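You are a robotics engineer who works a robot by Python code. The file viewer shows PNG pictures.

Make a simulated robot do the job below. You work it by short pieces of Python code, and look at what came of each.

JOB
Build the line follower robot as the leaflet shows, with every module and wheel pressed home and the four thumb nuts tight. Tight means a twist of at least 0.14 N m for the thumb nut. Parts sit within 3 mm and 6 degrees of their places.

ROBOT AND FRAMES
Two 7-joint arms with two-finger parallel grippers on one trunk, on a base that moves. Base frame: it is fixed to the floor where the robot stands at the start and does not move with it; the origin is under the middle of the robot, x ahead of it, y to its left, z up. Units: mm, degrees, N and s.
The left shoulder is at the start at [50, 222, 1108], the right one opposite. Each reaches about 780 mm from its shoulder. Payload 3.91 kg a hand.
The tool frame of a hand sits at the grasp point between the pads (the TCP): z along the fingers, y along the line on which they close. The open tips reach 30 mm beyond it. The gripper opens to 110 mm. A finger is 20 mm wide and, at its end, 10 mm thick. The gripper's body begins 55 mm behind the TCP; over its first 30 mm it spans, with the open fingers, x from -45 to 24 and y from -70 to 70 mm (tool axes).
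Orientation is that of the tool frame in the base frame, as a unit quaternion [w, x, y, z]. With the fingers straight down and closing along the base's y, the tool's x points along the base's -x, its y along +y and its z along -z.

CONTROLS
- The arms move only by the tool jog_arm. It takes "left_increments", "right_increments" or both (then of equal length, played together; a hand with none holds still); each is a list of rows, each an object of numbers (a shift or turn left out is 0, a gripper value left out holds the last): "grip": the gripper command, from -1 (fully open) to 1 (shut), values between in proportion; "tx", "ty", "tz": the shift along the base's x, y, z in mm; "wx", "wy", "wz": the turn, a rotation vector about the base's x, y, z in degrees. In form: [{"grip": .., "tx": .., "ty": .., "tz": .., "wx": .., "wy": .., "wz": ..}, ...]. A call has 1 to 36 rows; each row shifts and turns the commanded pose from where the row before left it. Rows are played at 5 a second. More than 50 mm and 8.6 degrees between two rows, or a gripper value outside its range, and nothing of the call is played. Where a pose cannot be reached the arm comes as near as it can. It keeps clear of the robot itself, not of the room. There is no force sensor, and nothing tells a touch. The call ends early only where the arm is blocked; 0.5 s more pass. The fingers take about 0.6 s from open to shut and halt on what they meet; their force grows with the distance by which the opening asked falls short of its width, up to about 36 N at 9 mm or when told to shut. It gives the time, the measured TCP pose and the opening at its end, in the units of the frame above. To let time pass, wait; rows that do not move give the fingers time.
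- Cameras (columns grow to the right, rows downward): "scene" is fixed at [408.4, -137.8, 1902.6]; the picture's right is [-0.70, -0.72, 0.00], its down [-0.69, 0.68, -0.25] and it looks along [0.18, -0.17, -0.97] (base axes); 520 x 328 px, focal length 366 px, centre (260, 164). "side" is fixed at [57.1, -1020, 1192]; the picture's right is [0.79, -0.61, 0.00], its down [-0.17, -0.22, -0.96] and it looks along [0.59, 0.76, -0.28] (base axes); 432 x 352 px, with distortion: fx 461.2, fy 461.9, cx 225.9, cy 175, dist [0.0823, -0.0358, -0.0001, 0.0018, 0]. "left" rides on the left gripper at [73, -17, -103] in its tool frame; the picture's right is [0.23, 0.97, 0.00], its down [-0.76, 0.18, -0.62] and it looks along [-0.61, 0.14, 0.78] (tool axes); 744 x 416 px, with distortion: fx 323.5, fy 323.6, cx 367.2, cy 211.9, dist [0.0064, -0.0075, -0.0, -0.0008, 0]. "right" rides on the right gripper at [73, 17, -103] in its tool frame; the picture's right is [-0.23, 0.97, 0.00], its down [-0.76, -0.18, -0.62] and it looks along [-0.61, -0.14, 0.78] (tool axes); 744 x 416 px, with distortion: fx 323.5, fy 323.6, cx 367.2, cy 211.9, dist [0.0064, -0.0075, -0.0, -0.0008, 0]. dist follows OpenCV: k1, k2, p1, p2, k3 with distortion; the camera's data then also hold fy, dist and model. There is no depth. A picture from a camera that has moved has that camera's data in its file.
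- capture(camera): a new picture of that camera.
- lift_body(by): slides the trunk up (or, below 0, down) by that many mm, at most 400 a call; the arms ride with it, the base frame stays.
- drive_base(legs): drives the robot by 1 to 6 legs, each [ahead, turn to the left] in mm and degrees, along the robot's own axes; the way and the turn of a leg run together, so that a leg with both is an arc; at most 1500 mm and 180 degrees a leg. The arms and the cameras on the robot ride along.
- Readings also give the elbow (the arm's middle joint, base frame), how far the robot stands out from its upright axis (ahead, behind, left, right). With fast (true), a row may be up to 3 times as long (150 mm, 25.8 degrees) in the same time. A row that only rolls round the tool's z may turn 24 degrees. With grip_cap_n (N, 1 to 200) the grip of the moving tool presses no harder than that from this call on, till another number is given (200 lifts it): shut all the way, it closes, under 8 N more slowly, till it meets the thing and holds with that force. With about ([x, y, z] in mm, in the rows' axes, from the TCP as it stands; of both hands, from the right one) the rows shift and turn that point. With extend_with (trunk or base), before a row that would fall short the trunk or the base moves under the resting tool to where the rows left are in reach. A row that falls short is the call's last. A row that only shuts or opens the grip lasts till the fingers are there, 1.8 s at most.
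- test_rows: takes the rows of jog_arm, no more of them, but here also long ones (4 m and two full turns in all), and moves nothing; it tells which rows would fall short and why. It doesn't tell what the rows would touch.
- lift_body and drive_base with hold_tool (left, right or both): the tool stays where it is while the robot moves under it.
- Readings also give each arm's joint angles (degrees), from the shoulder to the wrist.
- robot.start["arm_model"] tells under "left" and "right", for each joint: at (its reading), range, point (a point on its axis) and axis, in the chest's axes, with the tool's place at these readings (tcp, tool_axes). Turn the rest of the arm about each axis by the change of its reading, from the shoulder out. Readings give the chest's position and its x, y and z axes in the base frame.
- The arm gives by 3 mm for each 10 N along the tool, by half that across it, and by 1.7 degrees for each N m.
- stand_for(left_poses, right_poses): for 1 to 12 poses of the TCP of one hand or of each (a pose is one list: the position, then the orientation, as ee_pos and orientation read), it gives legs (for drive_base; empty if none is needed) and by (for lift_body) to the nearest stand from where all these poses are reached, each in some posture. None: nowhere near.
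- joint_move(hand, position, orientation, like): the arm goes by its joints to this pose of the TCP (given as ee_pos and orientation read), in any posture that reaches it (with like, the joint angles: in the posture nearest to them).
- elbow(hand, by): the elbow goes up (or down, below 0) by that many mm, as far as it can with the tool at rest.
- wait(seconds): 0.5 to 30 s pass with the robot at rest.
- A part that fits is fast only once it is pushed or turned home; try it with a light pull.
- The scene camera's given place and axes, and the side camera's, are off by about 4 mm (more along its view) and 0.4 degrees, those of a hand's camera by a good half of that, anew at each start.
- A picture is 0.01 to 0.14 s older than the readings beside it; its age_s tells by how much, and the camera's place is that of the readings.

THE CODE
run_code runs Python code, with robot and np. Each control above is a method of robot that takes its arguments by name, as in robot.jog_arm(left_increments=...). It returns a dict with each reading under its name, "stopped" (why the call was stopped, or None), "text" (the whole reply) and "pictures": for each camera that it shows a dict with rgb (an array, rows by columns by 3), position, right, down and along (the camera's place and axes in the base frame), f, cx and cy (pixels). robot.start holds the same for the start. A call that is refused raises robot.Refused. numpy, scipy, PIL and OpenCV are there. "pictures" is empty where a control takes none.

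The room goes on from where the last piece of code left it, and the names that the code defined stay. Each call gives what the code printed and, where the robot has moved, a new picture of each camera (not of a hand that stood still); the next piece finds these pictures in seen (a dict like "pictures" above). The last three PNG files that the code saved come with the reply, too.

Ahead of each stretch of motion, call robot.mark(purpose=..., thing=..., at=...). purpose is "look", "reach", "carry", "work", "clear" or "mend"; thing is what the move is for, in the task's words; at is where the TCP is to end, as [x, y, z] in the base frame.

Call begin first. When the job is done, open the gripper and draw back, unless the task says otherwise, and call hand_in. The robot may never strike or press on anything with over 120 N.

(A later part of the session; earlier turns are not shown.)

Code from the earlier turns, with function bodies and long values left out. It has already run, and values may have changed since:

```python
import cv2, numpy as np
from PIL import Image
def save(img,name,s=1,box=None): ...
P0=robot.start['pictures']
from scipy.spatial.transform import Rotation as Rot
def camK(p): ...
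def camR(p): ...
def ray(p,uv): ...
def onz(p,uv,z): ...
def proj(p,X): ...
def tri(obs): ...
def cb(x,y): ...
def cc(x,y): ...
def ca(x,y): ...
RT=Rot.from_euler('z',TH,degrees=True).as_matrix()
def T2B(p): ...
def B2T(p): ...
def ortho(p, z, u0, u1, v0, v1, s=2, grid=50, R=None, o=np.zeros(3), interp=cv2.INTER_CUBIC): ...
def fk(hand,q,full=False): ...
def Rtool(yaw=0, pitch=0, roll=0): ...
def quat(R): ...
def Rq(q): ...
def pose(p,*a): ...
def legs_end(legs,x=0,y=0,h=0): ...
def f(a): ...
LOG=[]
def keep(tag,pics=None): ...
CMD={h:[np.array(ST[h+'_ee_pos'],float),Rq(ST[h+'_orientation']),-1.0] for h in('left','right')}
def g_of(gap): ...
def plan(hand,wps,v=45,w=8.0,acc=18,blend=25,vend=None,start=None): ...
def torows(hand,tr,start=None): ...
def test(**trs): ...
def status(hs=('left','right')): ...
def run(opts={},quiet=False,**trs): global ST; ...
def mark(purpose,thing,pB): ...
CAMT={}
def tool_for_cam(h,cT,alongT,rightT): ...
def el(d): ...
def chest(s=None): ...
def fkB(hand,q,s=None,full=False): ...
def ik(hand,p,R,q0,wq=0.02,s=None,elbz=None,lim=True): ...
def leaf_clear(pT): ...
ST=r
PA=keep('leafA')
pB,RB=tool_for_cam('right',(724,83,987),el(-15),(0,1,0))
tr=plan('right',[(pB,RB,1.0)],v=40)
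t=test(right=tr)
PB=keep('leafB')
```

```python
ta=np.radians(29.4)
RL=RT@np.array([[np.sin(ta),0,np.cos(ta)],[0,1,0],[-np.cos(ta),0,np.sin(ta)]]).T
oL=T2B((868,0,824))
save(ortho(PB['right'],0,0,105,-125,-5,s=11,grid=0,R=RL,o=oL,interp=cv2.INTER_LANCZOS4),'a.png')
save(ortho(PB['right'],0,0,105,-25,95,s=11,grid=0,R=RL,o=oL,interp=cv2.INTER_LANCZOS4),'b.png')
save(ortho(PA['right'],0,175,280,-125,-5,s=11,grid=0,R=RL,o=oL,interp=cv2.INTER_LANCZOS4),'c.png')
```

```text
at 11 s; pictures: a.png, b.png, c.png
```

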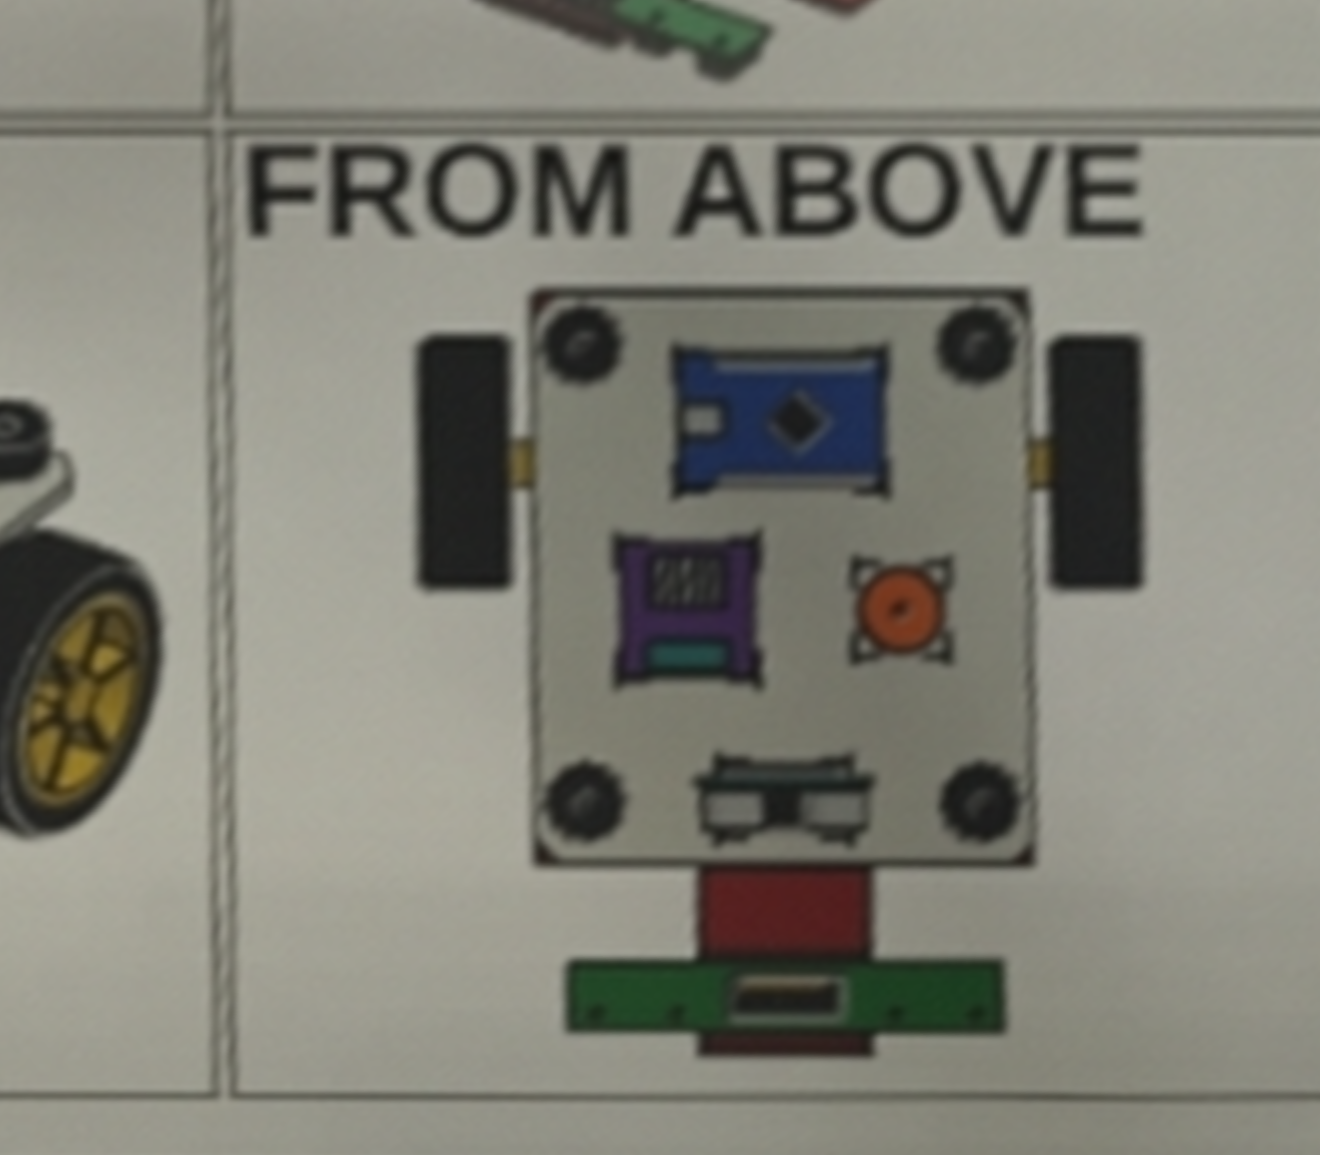

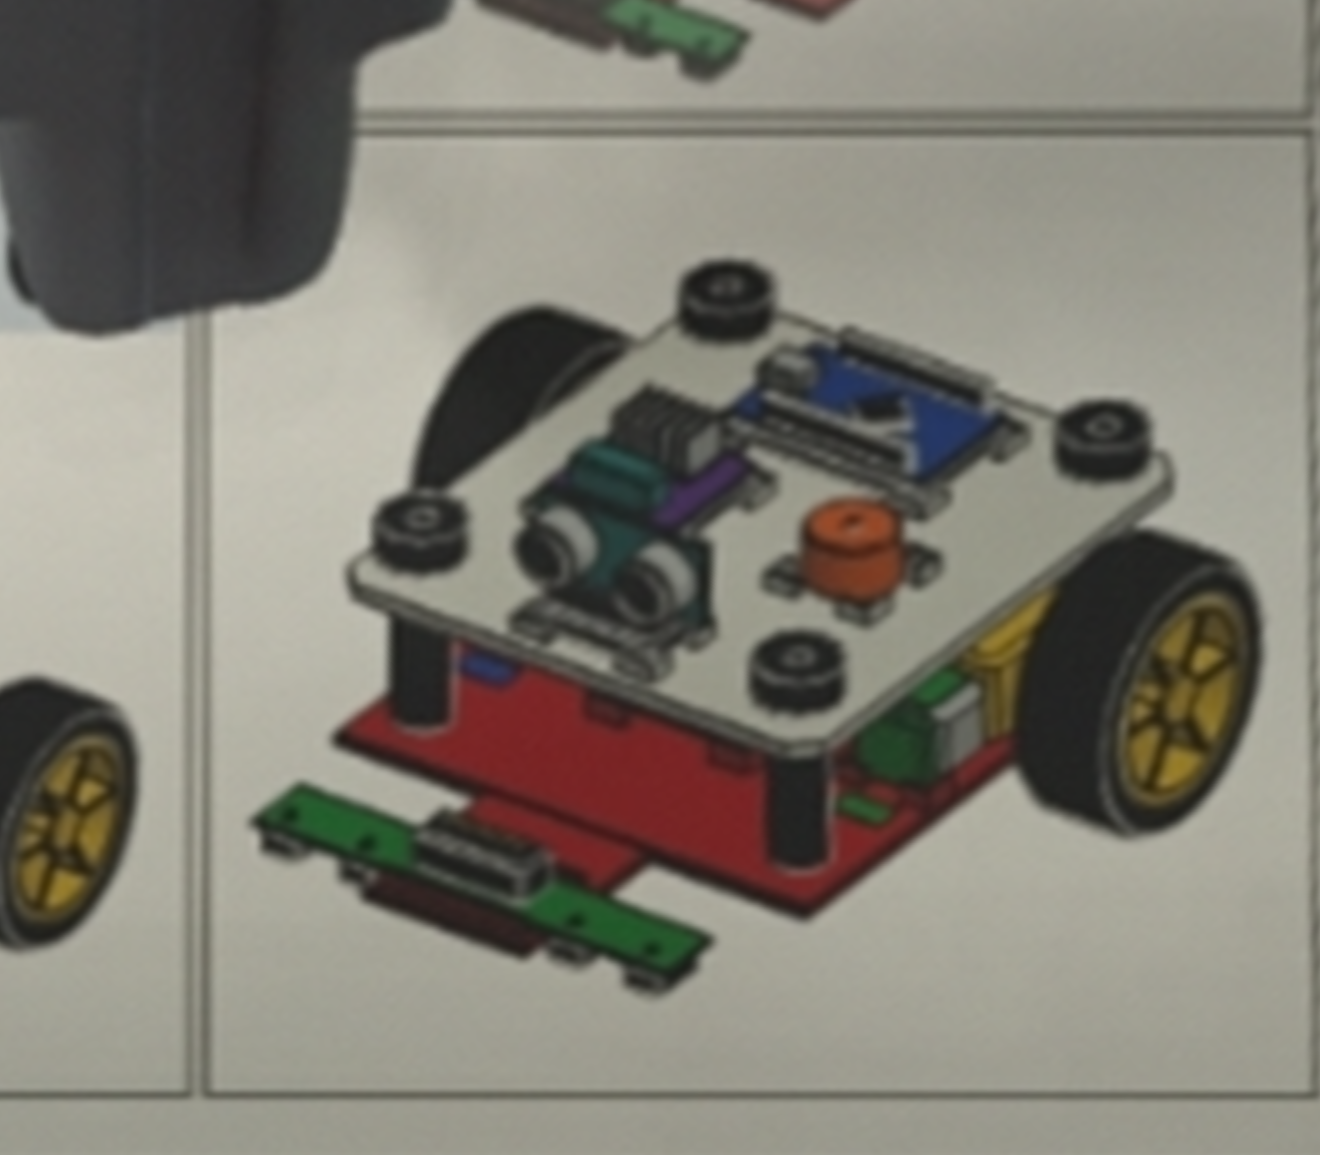

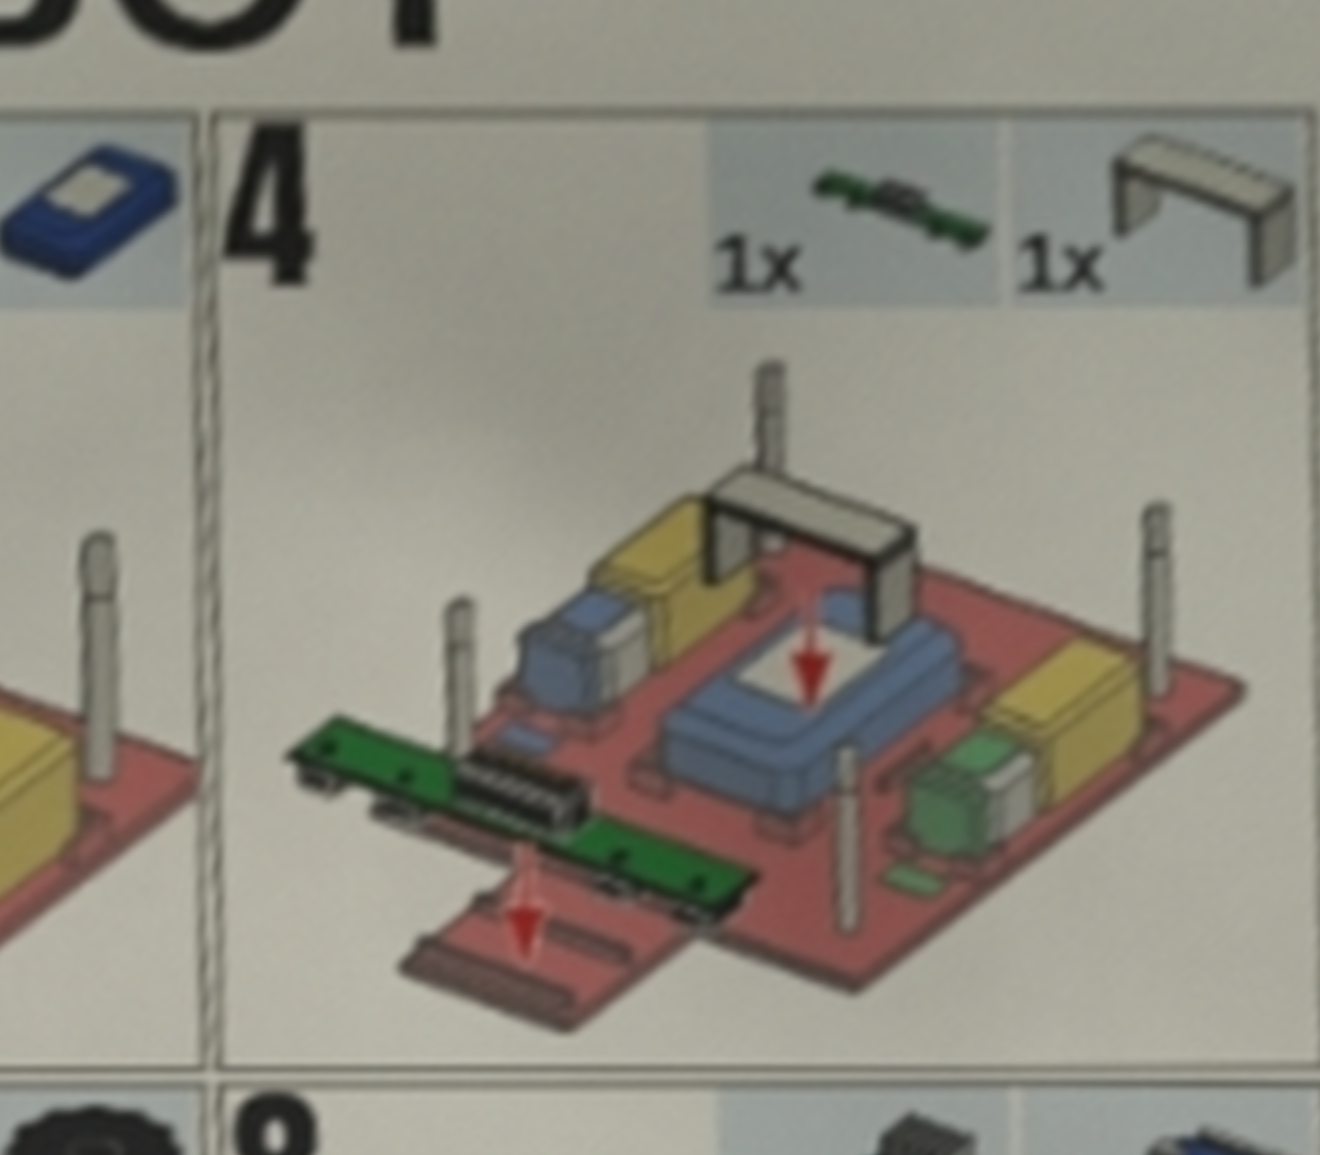

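```python
def dirT(b,e): return np.array([np.cos(np.radians(e))*np.cos(np.radians(b)),np.cos(np.radians(e))*np.sin(np.radians(b)),np.sin(np.radians(e))])
pL,RLo=tool_for_cam('left',(590,405,928),dirT(-48,-3),dirT(42,0))
print(B2T(pL),B2T(RLo.T))
qL=np.array(ST['left_joint angles'])
for ez in(1100,1150,1200): print(ik('left',pL,RLo,qL,elbz=ez))
trL=plan('left',[(T2B((600,300,1020)),Rot.from_rotvec(.55*Rot.from_matrix(RLo@CMD['left'][1].T).as_rotvec()).as_matrix()@CMD['left'][1],0),(pL,RLo,1.0)],blend=60)
pC=T2B((655,118,945));RC=Rtool(0,-4)
trR=plan('right',[(T2B((760,95,975)),Rtool(0,18),0),(pC,RC,-1)],blend=50,v=35)
print(len(trL),len(trR));print(test(left=trL,right=trR)['text'])
```

```text
[674.64 310.61 915.6 ] [[-0.26  0.63 -0.73]
 [ 0.83  0.54  0.17]
 [ 0.5  -0.56 -0.66]]
(array([  98.36,   -3.53, -144.02,   37.47, -164.  ,  -52.9 ,  -99.78]), np.float64(6.541195720249665))
(array([ 101.79,   -3.05, -147.  ,   43.7 , -159.78,  -48.7 , -101.7 ]), np.float64(0.2389985517691208))
(array([ 104.04,   -2.06, -147.  ,   48.49, -159.28,  -45.08, -102.27]), np.float64(6.363510060484448))
16 8
left hand would fall short: row 10, 11, 12, 13, 14, 15, 16 (row 10: joint 7 at its end (1 is at the shoulder); short by 18.0 mm and 7.0 degrees; another posture of the arm reaches the last pose; with extend_with the robot looks for a place from which the rows are in reach)
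at 11 s; pictures: scene, side
```

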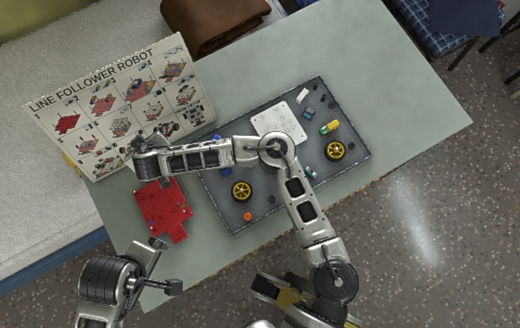

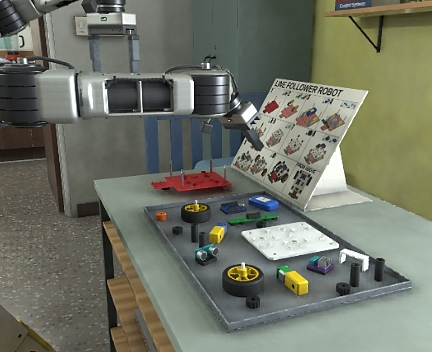

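```python
pL,RLo=tool_for_cam('left',(585,402,928),dirT(-48,-3),dirT(42,0))
for q0_ in([100,10,-90,45,30,-60,60],[90,10,-45,45,0,-60,60],[100,10,90,45,-90,-60,60],[100,10,-90,45,-30,60,-120]):
    for ez in(1090,1140):
        q,e=ik('left',pL,RLo,np.array(q0_,float),elbz=ez);print(q.round(),round(e,2),B2T(fkB('left',q,full=True)[2][3]).round())
# later left poses: holding the tongue, holding a wheel at the left
for nm,p,R in[('tongue',T2B((612,143,858)),Rtool(0,45)),('wheel',T2B((640,60,950)),Rtool(0,0))]:
    for q0_ in([100,10,-90,45,60,-60,0],):
        q,e=ik('left',p,R,np.array(q0_,float),elbz=1130);print(nm,q.round(),round(e,2))
```

```text
[  88.    8. -101.   47.  139.  -50.  -77.] 0.09 [ 290.  410. 1089.]
[  96.    6. -121.   48.  164.  -46.  -86.] 2.24 [ 296.  401. 1125.]
[  88.    8. -101.   47.  139.  -50.  -77.] 0.11 [ 290.  410. 1089.]
[  96.    6. -121.   48.  164.  -46.  -86.] 2.23 [ 296.  401. 1125.]
[ 96. -23. 147.  60. -55. -80. 172.] 156.0 [ 349.  294. 1115.]
[ 96. -23. 147.  61. -56. -80. 172.] 155.99 [ 349.  294. 1119.]
[  99.   -3. -143.   40. -164.  -52. -100.] 8.69 [ 317.  369. 1135.]
[ 102.   -1. -143.   46. -164.  -47. -101.] 1.52 [ 312.  374. 1149.]
tongue [  97.   -6. -118.   91.   43.  -48.   91.] 0.04
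wheel [ 95. -23. -90.  51.  94. -81.  39.] 41.22
at 11 s; pictures: none, as the robot has not moved
```

```python
pLi=pL+T2B((-25,15,50))
qLt,e=ik('left',pLi,RLo,np.array([88,8,-101,47,139,-50,-77.]),elbz=1110);print(qLt,e)
for t in np.linspace(0,1,11):
    P,R,pts=fkB('left',qL+(qLt-qL)*t,full=True)
    a=np.array(ST['left_ee_pos']);d=(pLi-a)/np.linalg.norm(pLi-a);off=(P-a)-d*((P-a)@d)
    print(round(t,1),B2T(P).round(),'wr',B2T(pts[5]).round(),'z',B2T(R[:,2]),round(np.linalg.norm(off)))
print(B2T(fkB('right',ST['right_joint angles'],full=True)[2]).round())
```

```text
[ 91.42  16.13 -95.92  57.79 132.72 -53.06 -69.55] 0.006859316307362462
0.0 [ 516.  174. 1149.] wr [ 516.  175. 1339.] z [-0. -0. -1.] 2
0.1 [ 522.  116. 1153.] wr [ 529.  202. 1322.] z [-0.03 -0.45 -0.89] 51
0.2 [ 538.   76. 1190.] wr [ 539.  230. 1303.] z [-0.01 -0.81 -0.59] 83
0.3 [ 572.   72. 1244.] wr [ 548.  257. 1282.] z [ 0.13 -0.97 -0.2 ] 117
0.4 [ 624.  108. 1286.] wr [ 555.  284. 1259.] z [ 0.36 -0.92  0.14] 168
0.5 [ 681.  176. 1294.] wr [ 560.  310. 1234.] z [ 0.64 -0.7   0.32] 218
0.6 [ 727.  253. 1256.] wr [ 562.  335. 1208.] z [ 0.87 -0.43  0.26] 238
0.7 [ 748.  318. 1181.] wr [ 563.  360. 1180.] z [ 0.97 -0.22  0.01] 217
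0.8 [ 738.  351. 1090.] wr [ 561.  384. 1152.] z [ 0.93 -0.17 -0.32] 156
0.9 [ 699.  349. 1011.] wr [ 557.  407. 1122.] z [ 0.75 -0.3  -0.59] 75
1.0 [645. 323. 966.] wr [ 550.  428. 1092.] z [ 0.5  -0.56 -0.66] 0
[[ 280.  -91. 1105.]
 [ 317. -143. 1105.]
 [ 404. -160. 1104.]
 [ 613. -180. 1102.]
 [ 664. -101. 1102.]
 [ 733.   83. 1101.]
 [ 765.   83. 1056.]]
at 11 s; pictures: none, as the robot has not moved
```

```python
qLt,e=ik('left',pL,RLo,np.array([88,8,-101,47,-41,50,103.]),elbz=1100);print(qLt,e)
for t in np.linspace(0,1,11):
    P,R,pts=fkB('left',qL+(qLt-qL)*t,full=True)
    a=np.array(ST['left_ee_pos']);d=(pL-a)/np.linalg.norm(pL-a);off=(P-a)-d*((P-a)@d)
    print(round(t,1),B2T(P).round(),'wr',B2T(pts[5]).round(),'z',B2T(R[:,2]),round(np.linalg.norm(off)))
```

```text
[  90.21    7.5  -107.47   46.91  -32.95   48.9    99.88] 0.005881802295182458
0.0 [ 516.  174. 1149.] wr [ 516.  175. 1339.] z [-0. -0. -1.] 1
0.1 [ 533.  177. 1128.] wr [ 534.  200. 1316.] z [-0.   -0.12 -0.99] 11
0.2 [ 551.  181. 1107.] wr [ 549.  226. 1291.] z [ 0.01 -0.24 -0.97] 19
0.3 [ 568.  187. 1086.] wr [ 562.  252. 1264.] z [ 0.03 -0.34 -0.94] 26
0.4 [ 586.  195. 1065.] wr [ 573.  277. 1236.] z [ 0.07 -0.43 -0.9 ] 31
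0.5 [ 603.  206. 1043.] wr [ 580.  302. 1205.] z [ 0.12 -0.5  -0.85] 34
0.6 [ 620.  219. 1020.] wr [ 585.  326. 1174.] z [ 0.18 -0.56 -0.81] 35
0.7 [636. 237. 997.] wr [ 587.  349. 1142.] z [ 0.26 -0.59 -0.76] 32
0.8 [650. 257. 971.] wr [ 586.  371. 1109.] z [ 0.34 -0.6  -0.72] 25
0.9 [661. 281. 944.] wr [ 582.  393. 1075.] z [ 0.42 -0.59 -0.69] 15
1.0 [670. 308. 916.] wr [ 575.  413. 1042.] z [ 0.5  -0.56 -0.66] 0
at 11 s; pictures: none, as the robot has not moved
```

```python
mark('look','chassis',pL)
r=robot.joint_move(hand='left',position=[float(x) for x in pL],orientation=quat(RLo),like=[float(x) for x in qLt]);ST=r
CMD['left'][0]=pL;CMD['left'][1]=RLo
print(r['stopped']);status(['left'])
trL=[(pL,RLo,1.0)]
t=test(left=trL,right=trR);print(t['text'])
mark('look','chassis',pC)
if 'fall short' not in t['text']: run(left=trL,right=trR)
```

```text
None
left T [669.5  308.61 914.9 ] read-cmd [-0.14  0.99 -0.7 ] rot [-0.26 -0.15  0.1 ] gap 110.3 q [89.1, 7.6, -105.8, 46.8, -35.0, 48.9, 100.4]
every row is in reach
left T [669.29 308.24 914.9 ] read-cmd [-0.36  0.63 -0.7 ] rot [-0.08 -0.1   0.04] gap 0.0 q [89.2, 7.5, -105.7, 46.6, -35.0, 49.2, 100.2]
right T [654.76 117.72 944.8 ] read-cmd [-0.24 -0.28 -0.2 ] rot [-0.28 -0.11 -0.12] gap 110.0 q [85.7, 42.6, -78.9, 91.1, 90.9, -99.0, 84.0]
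at 17 s; pictures: scene, right, left, side
```

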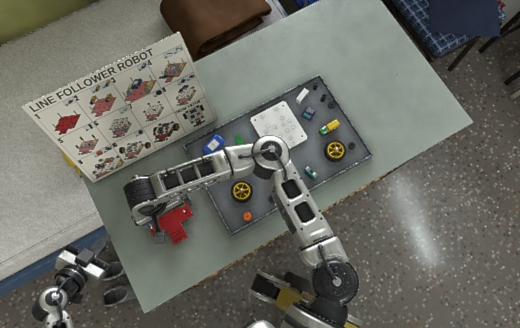

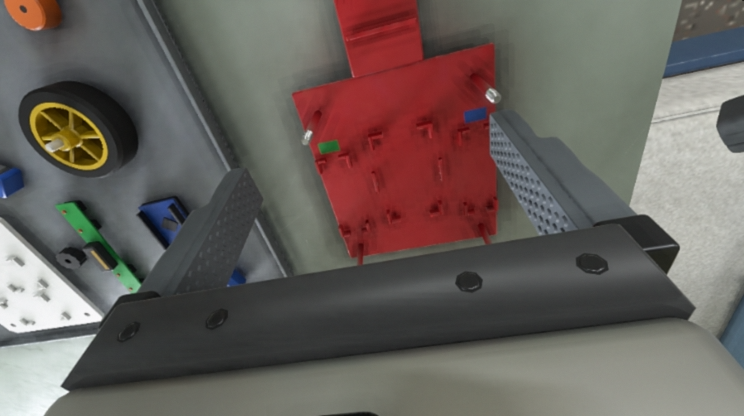

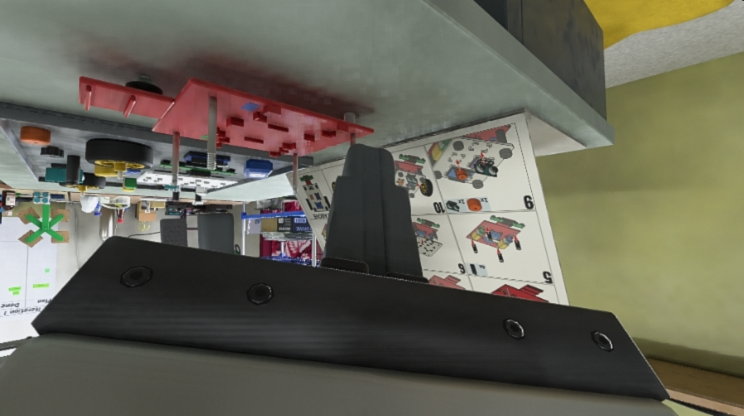

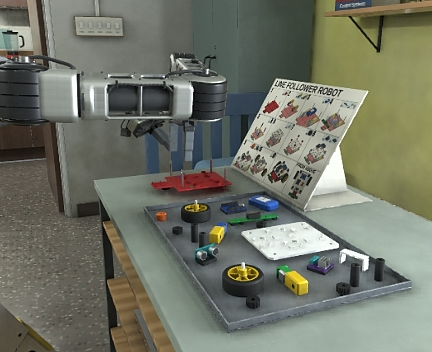

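```python
def cap(c,n=1):
    ps=[robot.capture(camera=c)['pictures'][c] for _ in range(n)]
    p=dict(ps[-1]); p['rgb']=np.clip(np.mean([q['rgb'].astype(float) for q in ps],0)+.5,0,255).astype(np.uint8); return p,ps
PC=keep('chassis')
p,ps=cap('right',3)
print([np.std(q['rgb'].astype(float)-ps[0]['rgb']) for q in ps],[q['position'] for q in ps],PC['right']['position'])
print(robot.capture(camera='right')['time_s'])
save(np.rot90(p['rgb'][0:280,270:530],2).copy(),'a.png',5)
save(np.rot90(PC['left']['rgb'][55:205,60:390],2).copy(),'b.png',5)
```

```text
[np.float64(0.0), np.float64(1.1336313199900345), np.float64(1.4912388432465962)] [array([ 604.1,  -18.3, 1052.8]), array([ 604.1,  -18.3, 1052.8]), array([ 604.1,  -18.3, 1052.8])] [ 604.1  -18.3 1052.8]
Traceback (most recent call last):
  File "code21", line 8, in <module>
    print(robot.capture(camera='right')['time_s'])
          ~~~~~~~~~~~~~~~~~~~~~~~~~~~~~^^^^^^^^^^
KeyError: 'time_s'
at 17 s; pictures: none, as the robot has not moved
```

```python
PC['right'],_=cap('right',4);PC['left'],_=cap('left',4)
def stretch(im,lo=1,hi=99):
    a,b=np.percentile(im,[lo,hi]);return np.clip((im.astype(float)-a)/(b-a)*255,0,255).astype(np.uint8)
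save(np.rot90(PC['right']['rgb'][0:280,270:530],2).copy(),'a.png',5)
save(np.rot90(PC['left']['rgb'][55:205,60:390],2).copy(),'b.png',5)
```

```text
at 17 s; pictures: a.png, b.png
```

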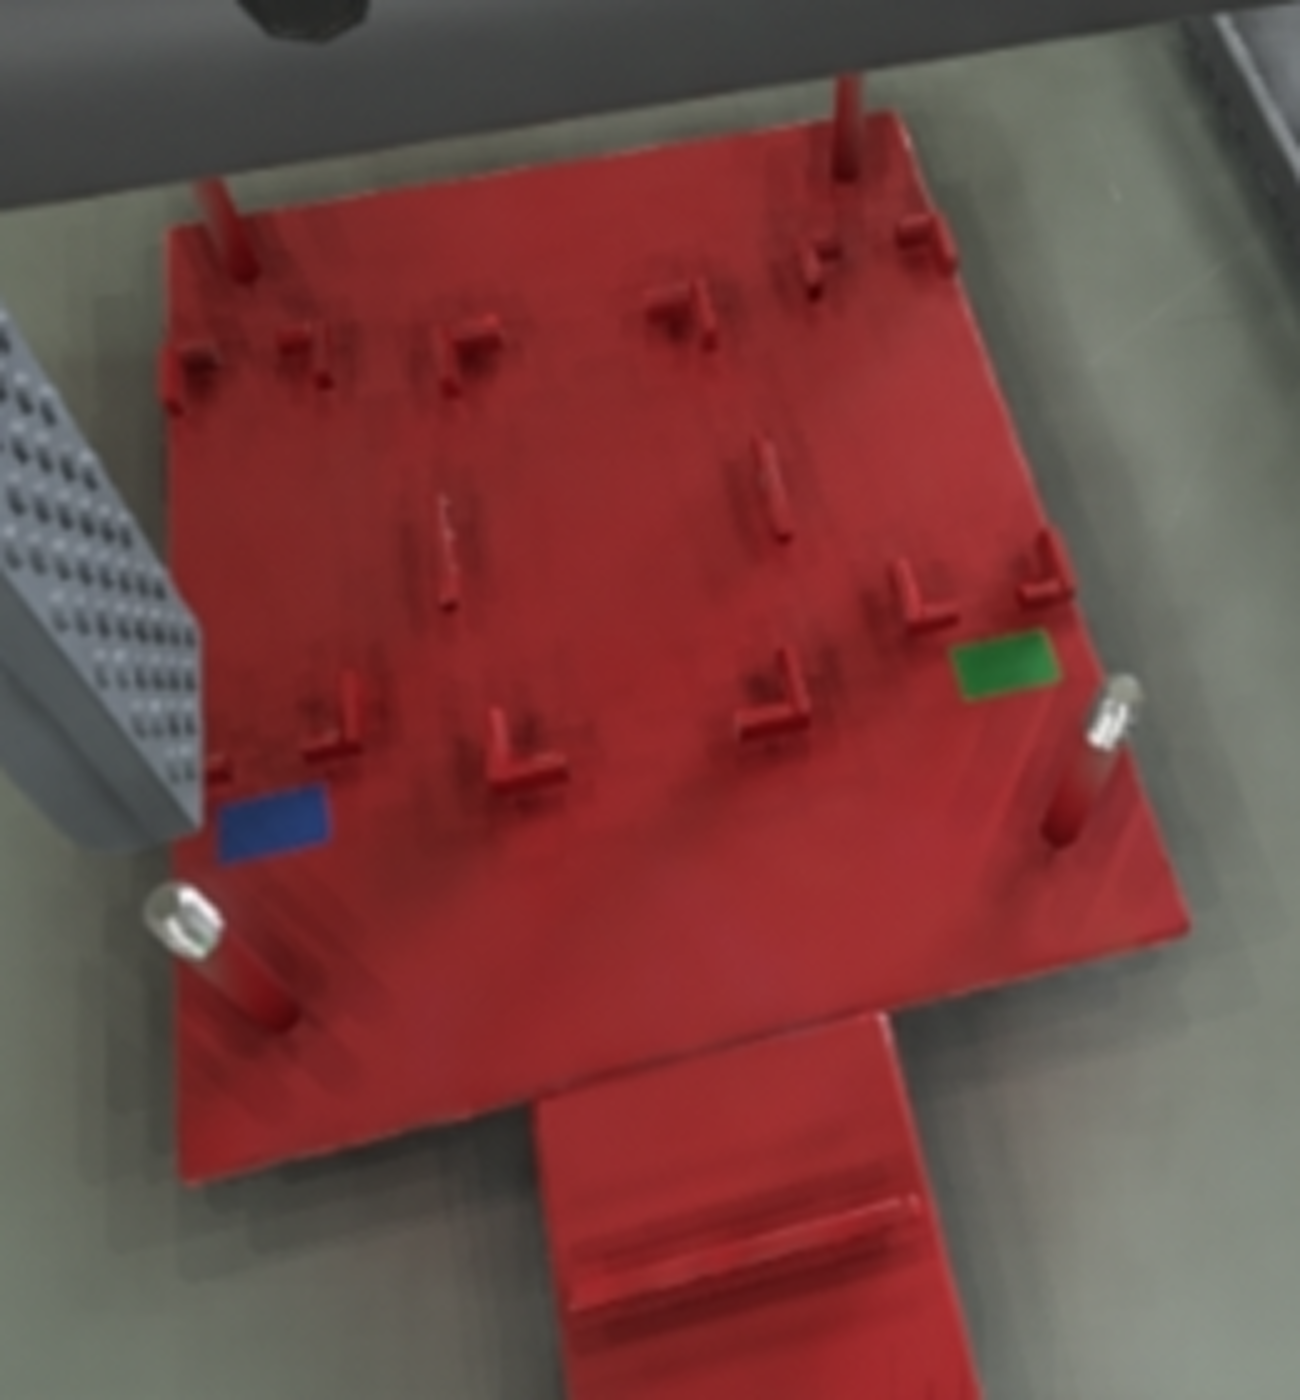

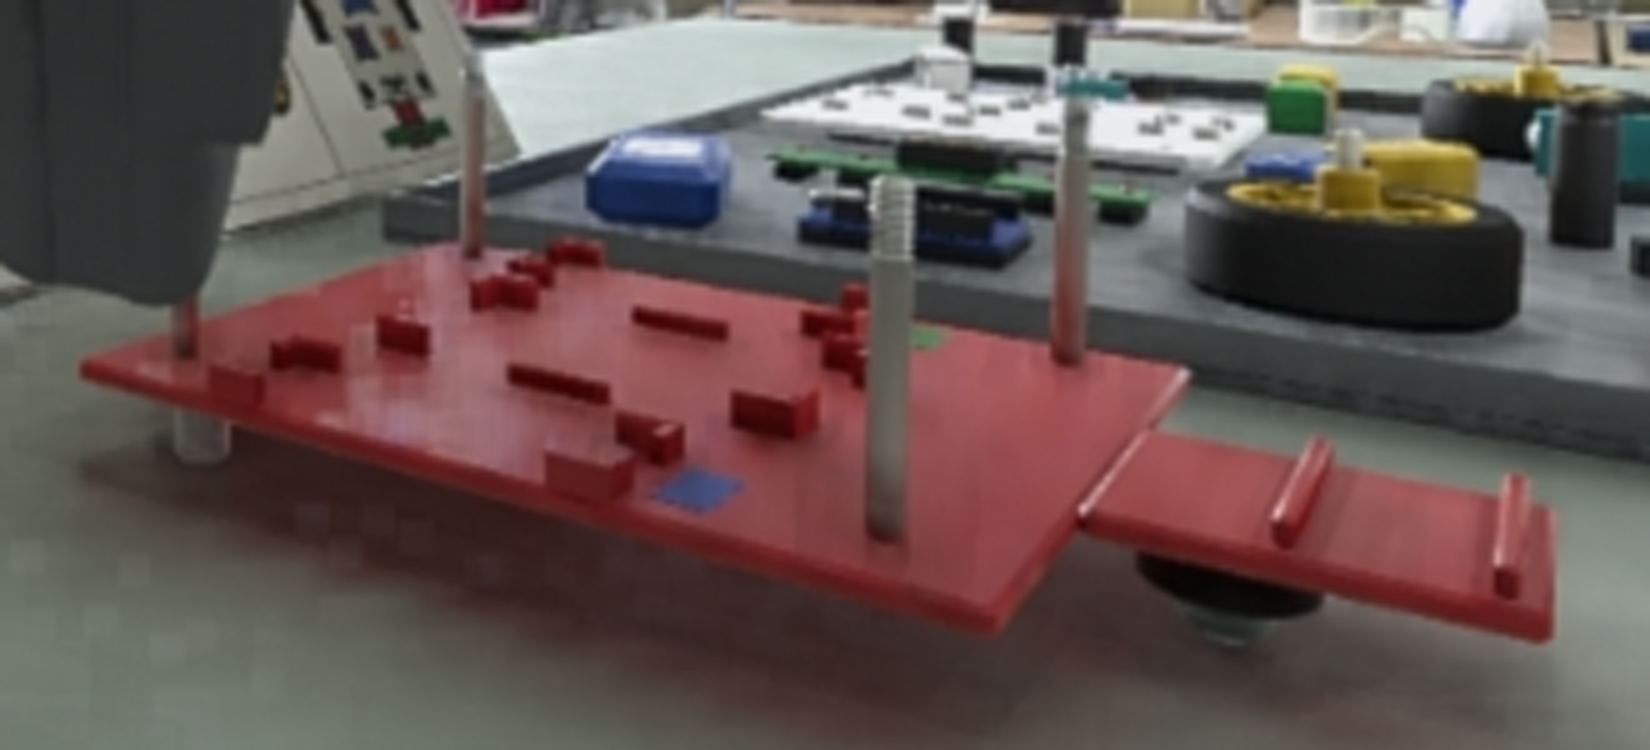

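```python
def unrot(X,Y,box,s): return (box[2]-.5-(X+.5)/s, box[3]-.5-(Y+.5)/s)
bR=(270,0,530,280);bL=(60,55,390,205)
pr,pl=PC['right'],PC['left']
pairs={'FL':((183,1185),(990,600)),'FR':((1190,932),(1188,368)),'RL':((168,228),(80,362)),'RR':((897,110),(440,243)),'blue':((273,824),(700,492)),'postFL':((172,905),(891,180))}
for k,(a,b) in pairs.items():
    X,e=tri([(pr,unrot(*a,bR,5)),(pl,unrot(*b,bL,5))]);print(k,B2T(X),e)
save(ortho(pr,839,580,800,60,225,s=6,grid=10),'a.png')
save(P0['side']['rgb'],'b.png',12,(145,150,240,200))
```

```text
FL [630.41 195.98 842.21] [array([-0., -0.]), array([0., 0.])]
FR [629.91  71.88 842.07] [array([-0.6, -1.5]), array([1.3, 0.4])]
RL [775.71 196.33 841.04] [array([-0.2, -0.2]), array([0.2, 0.2])]
RR [776.21  71.31 840.93] [array([0.1, 0.2]), array([-0.2, -0.1])]
blue [670.21 183.89 841.68] [array([-0.4, -1. ]), array([0.9, 0.5])]
postFL [646.46 183.32 888.18] [array([-0.3, -0.8]), array([0.7, 0.3])]
at 17 s; pictures: a.png, b.png
```

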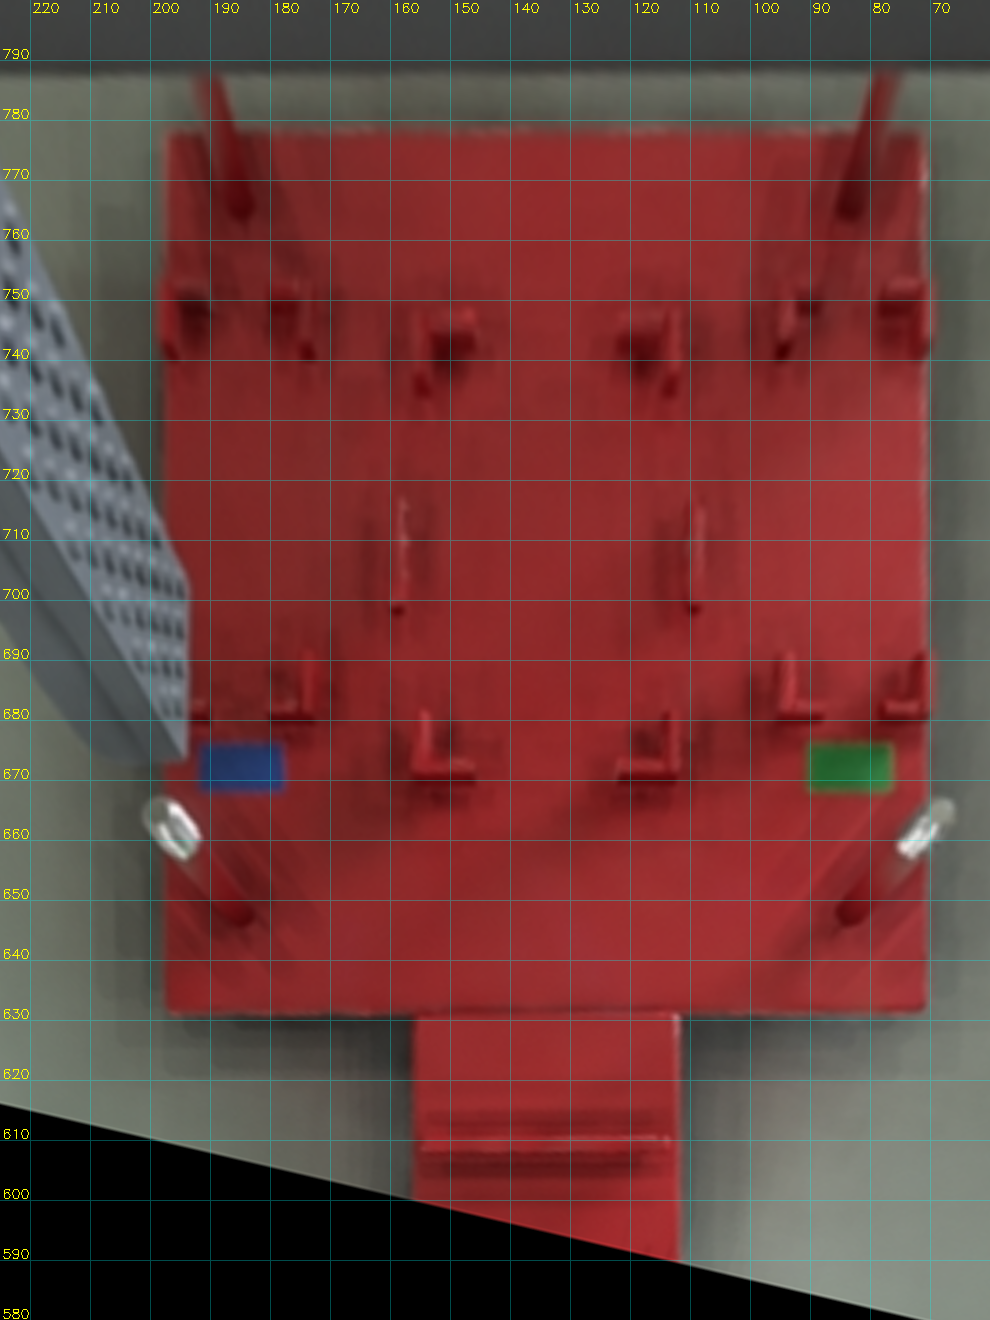

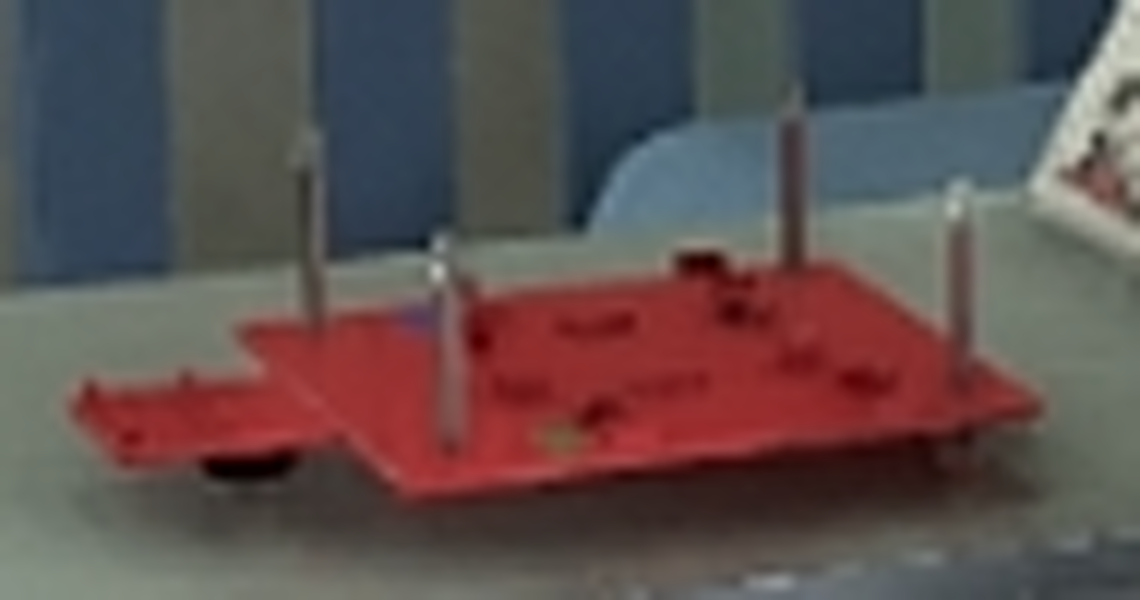

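```python
for tag,pp,s in LOG:
    for h in('left','right'):
        if h not in pp: continue
        R=Rq(s[h+'_orientation']);P,Rf=fkB(h,s[h+'_joint angles'],s)
        print(tag,h,R.T@(pp[h]['position']-np.array(s[h+'_ee_pos'])),Rot.from_matrix(camR(pp[h])@R@CAMT[h][1].T).as_rotvec(degrees=True),'fk-read',P-s[h+'_ee_pos'],s['chest position'])
def rawzoom(p,box,s,name,grid=10,pts=None,gain=1.):
    x0,y0,x1,y1=box;im=cv2.resize(np.clip(p['rgb'][y0:y1,x0:x1]*float(gain),0,255).astype(np.uint8),None,fx=s,fy=s,interpolation=cv2.INTER_CUBIC)
    if grid:
        for x in range(int(np.ceil(x0/grid))*grid,x1,grid):
            X=int((x-x0+.5)*s);cv2.line(im,(X,0),(X,6),(0,255,255),1);cv2.putText(im,str(x),(X-12,18),0,.4,(255,255,0),1)
        for y in range(int(np.ceil(y0/grid))*grid,y1,grid):
            Y=int((y-y0+.5)*s);cv2.line(im,(0,Y),(6,Y),(0,255,255),1);cv2.putText(im,str(y),(8,Y+4),0,.4,(255,255,0),1)
    if pts is not None:
        for u,v in pts: cv2.circle(im,(int(round((u-x0+.5)*s-.5)),int(round((v-y0+.5)*s-.5))),2,(255,0,0),-1)
    if name: Image.fromarray(im).save(name)
    return im
rawzoom(pr,(140,155,290,300),9,'a.png',gain=2.2)
rawzoom(pr,(475,100,625,245),9,'b.png',gain=1.5)
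rawzoom(PB['right'],(290,130,440,280),9,'c.png',gain=2.5);
```

```text
start left [  74.6   -16.2  -101.67] [0. 0. 0.] fk-read [ 0.3  -0.72 -0.68] [-0.0, 0.2, 1107.7]
start right [  74.5    16.29 -103.73] [0. 0. 0.] fk-read [-1.28  0.84 -0.16] [-0.0, 0.2, 1107.7]
drove left [  74.    -15.45 -102.8 ] [0.04 0.12 0.1 ] fk-read [-0.33 -1.37 -1.11] [145.3, -28.2, 1107.3]
drove right [  74.78   16.44 -103.3 ] [-0.07  0.08  0.05] fk-read [-0.99 -1.9  -1.16] [145.3, -28.2, 1107.3]
leafA left [  74.    -15.45 -102.8 ] [0.03 0.13 0.11] fk-read [ 0.07 -0.91 -1.05] [145.6, -28.3, 1107.1]
leafA right [  73.69   17.23 -104.12] [-0.12  0.17  0.11] fk-read [-0.69 -0.89 -0.82] [145.6, -28.3, 1107.1]
leafB left [  73.87  -15.4  -102.8 ] [0.01 0.13 0.11] fk-read [-0.02 -1.1  -1.08] [145.3, -28.4, 1104.8]
leafB right [  73.67   17.32 -103.32] [ 0.    0.17 -0.07] fk-read [-0.21  0.45  0.5 ] [145.3, -28.4, 1104.8]
chassis left [  74.06  -17.9  -103.45] [-0.11  0.21  0.14] fk-read [ 0.3  -0.84  1.12] [145.1, -27.7, 1107.7]
chassis right [  73.02   17.23 -103.36] [-0.09  0.15 -0.06] fk-read [-0.39  0.55 -0.06] [145.1, -27.7, 1107.7]
at 17 s; pictures: a.png, b.png, c.png
```

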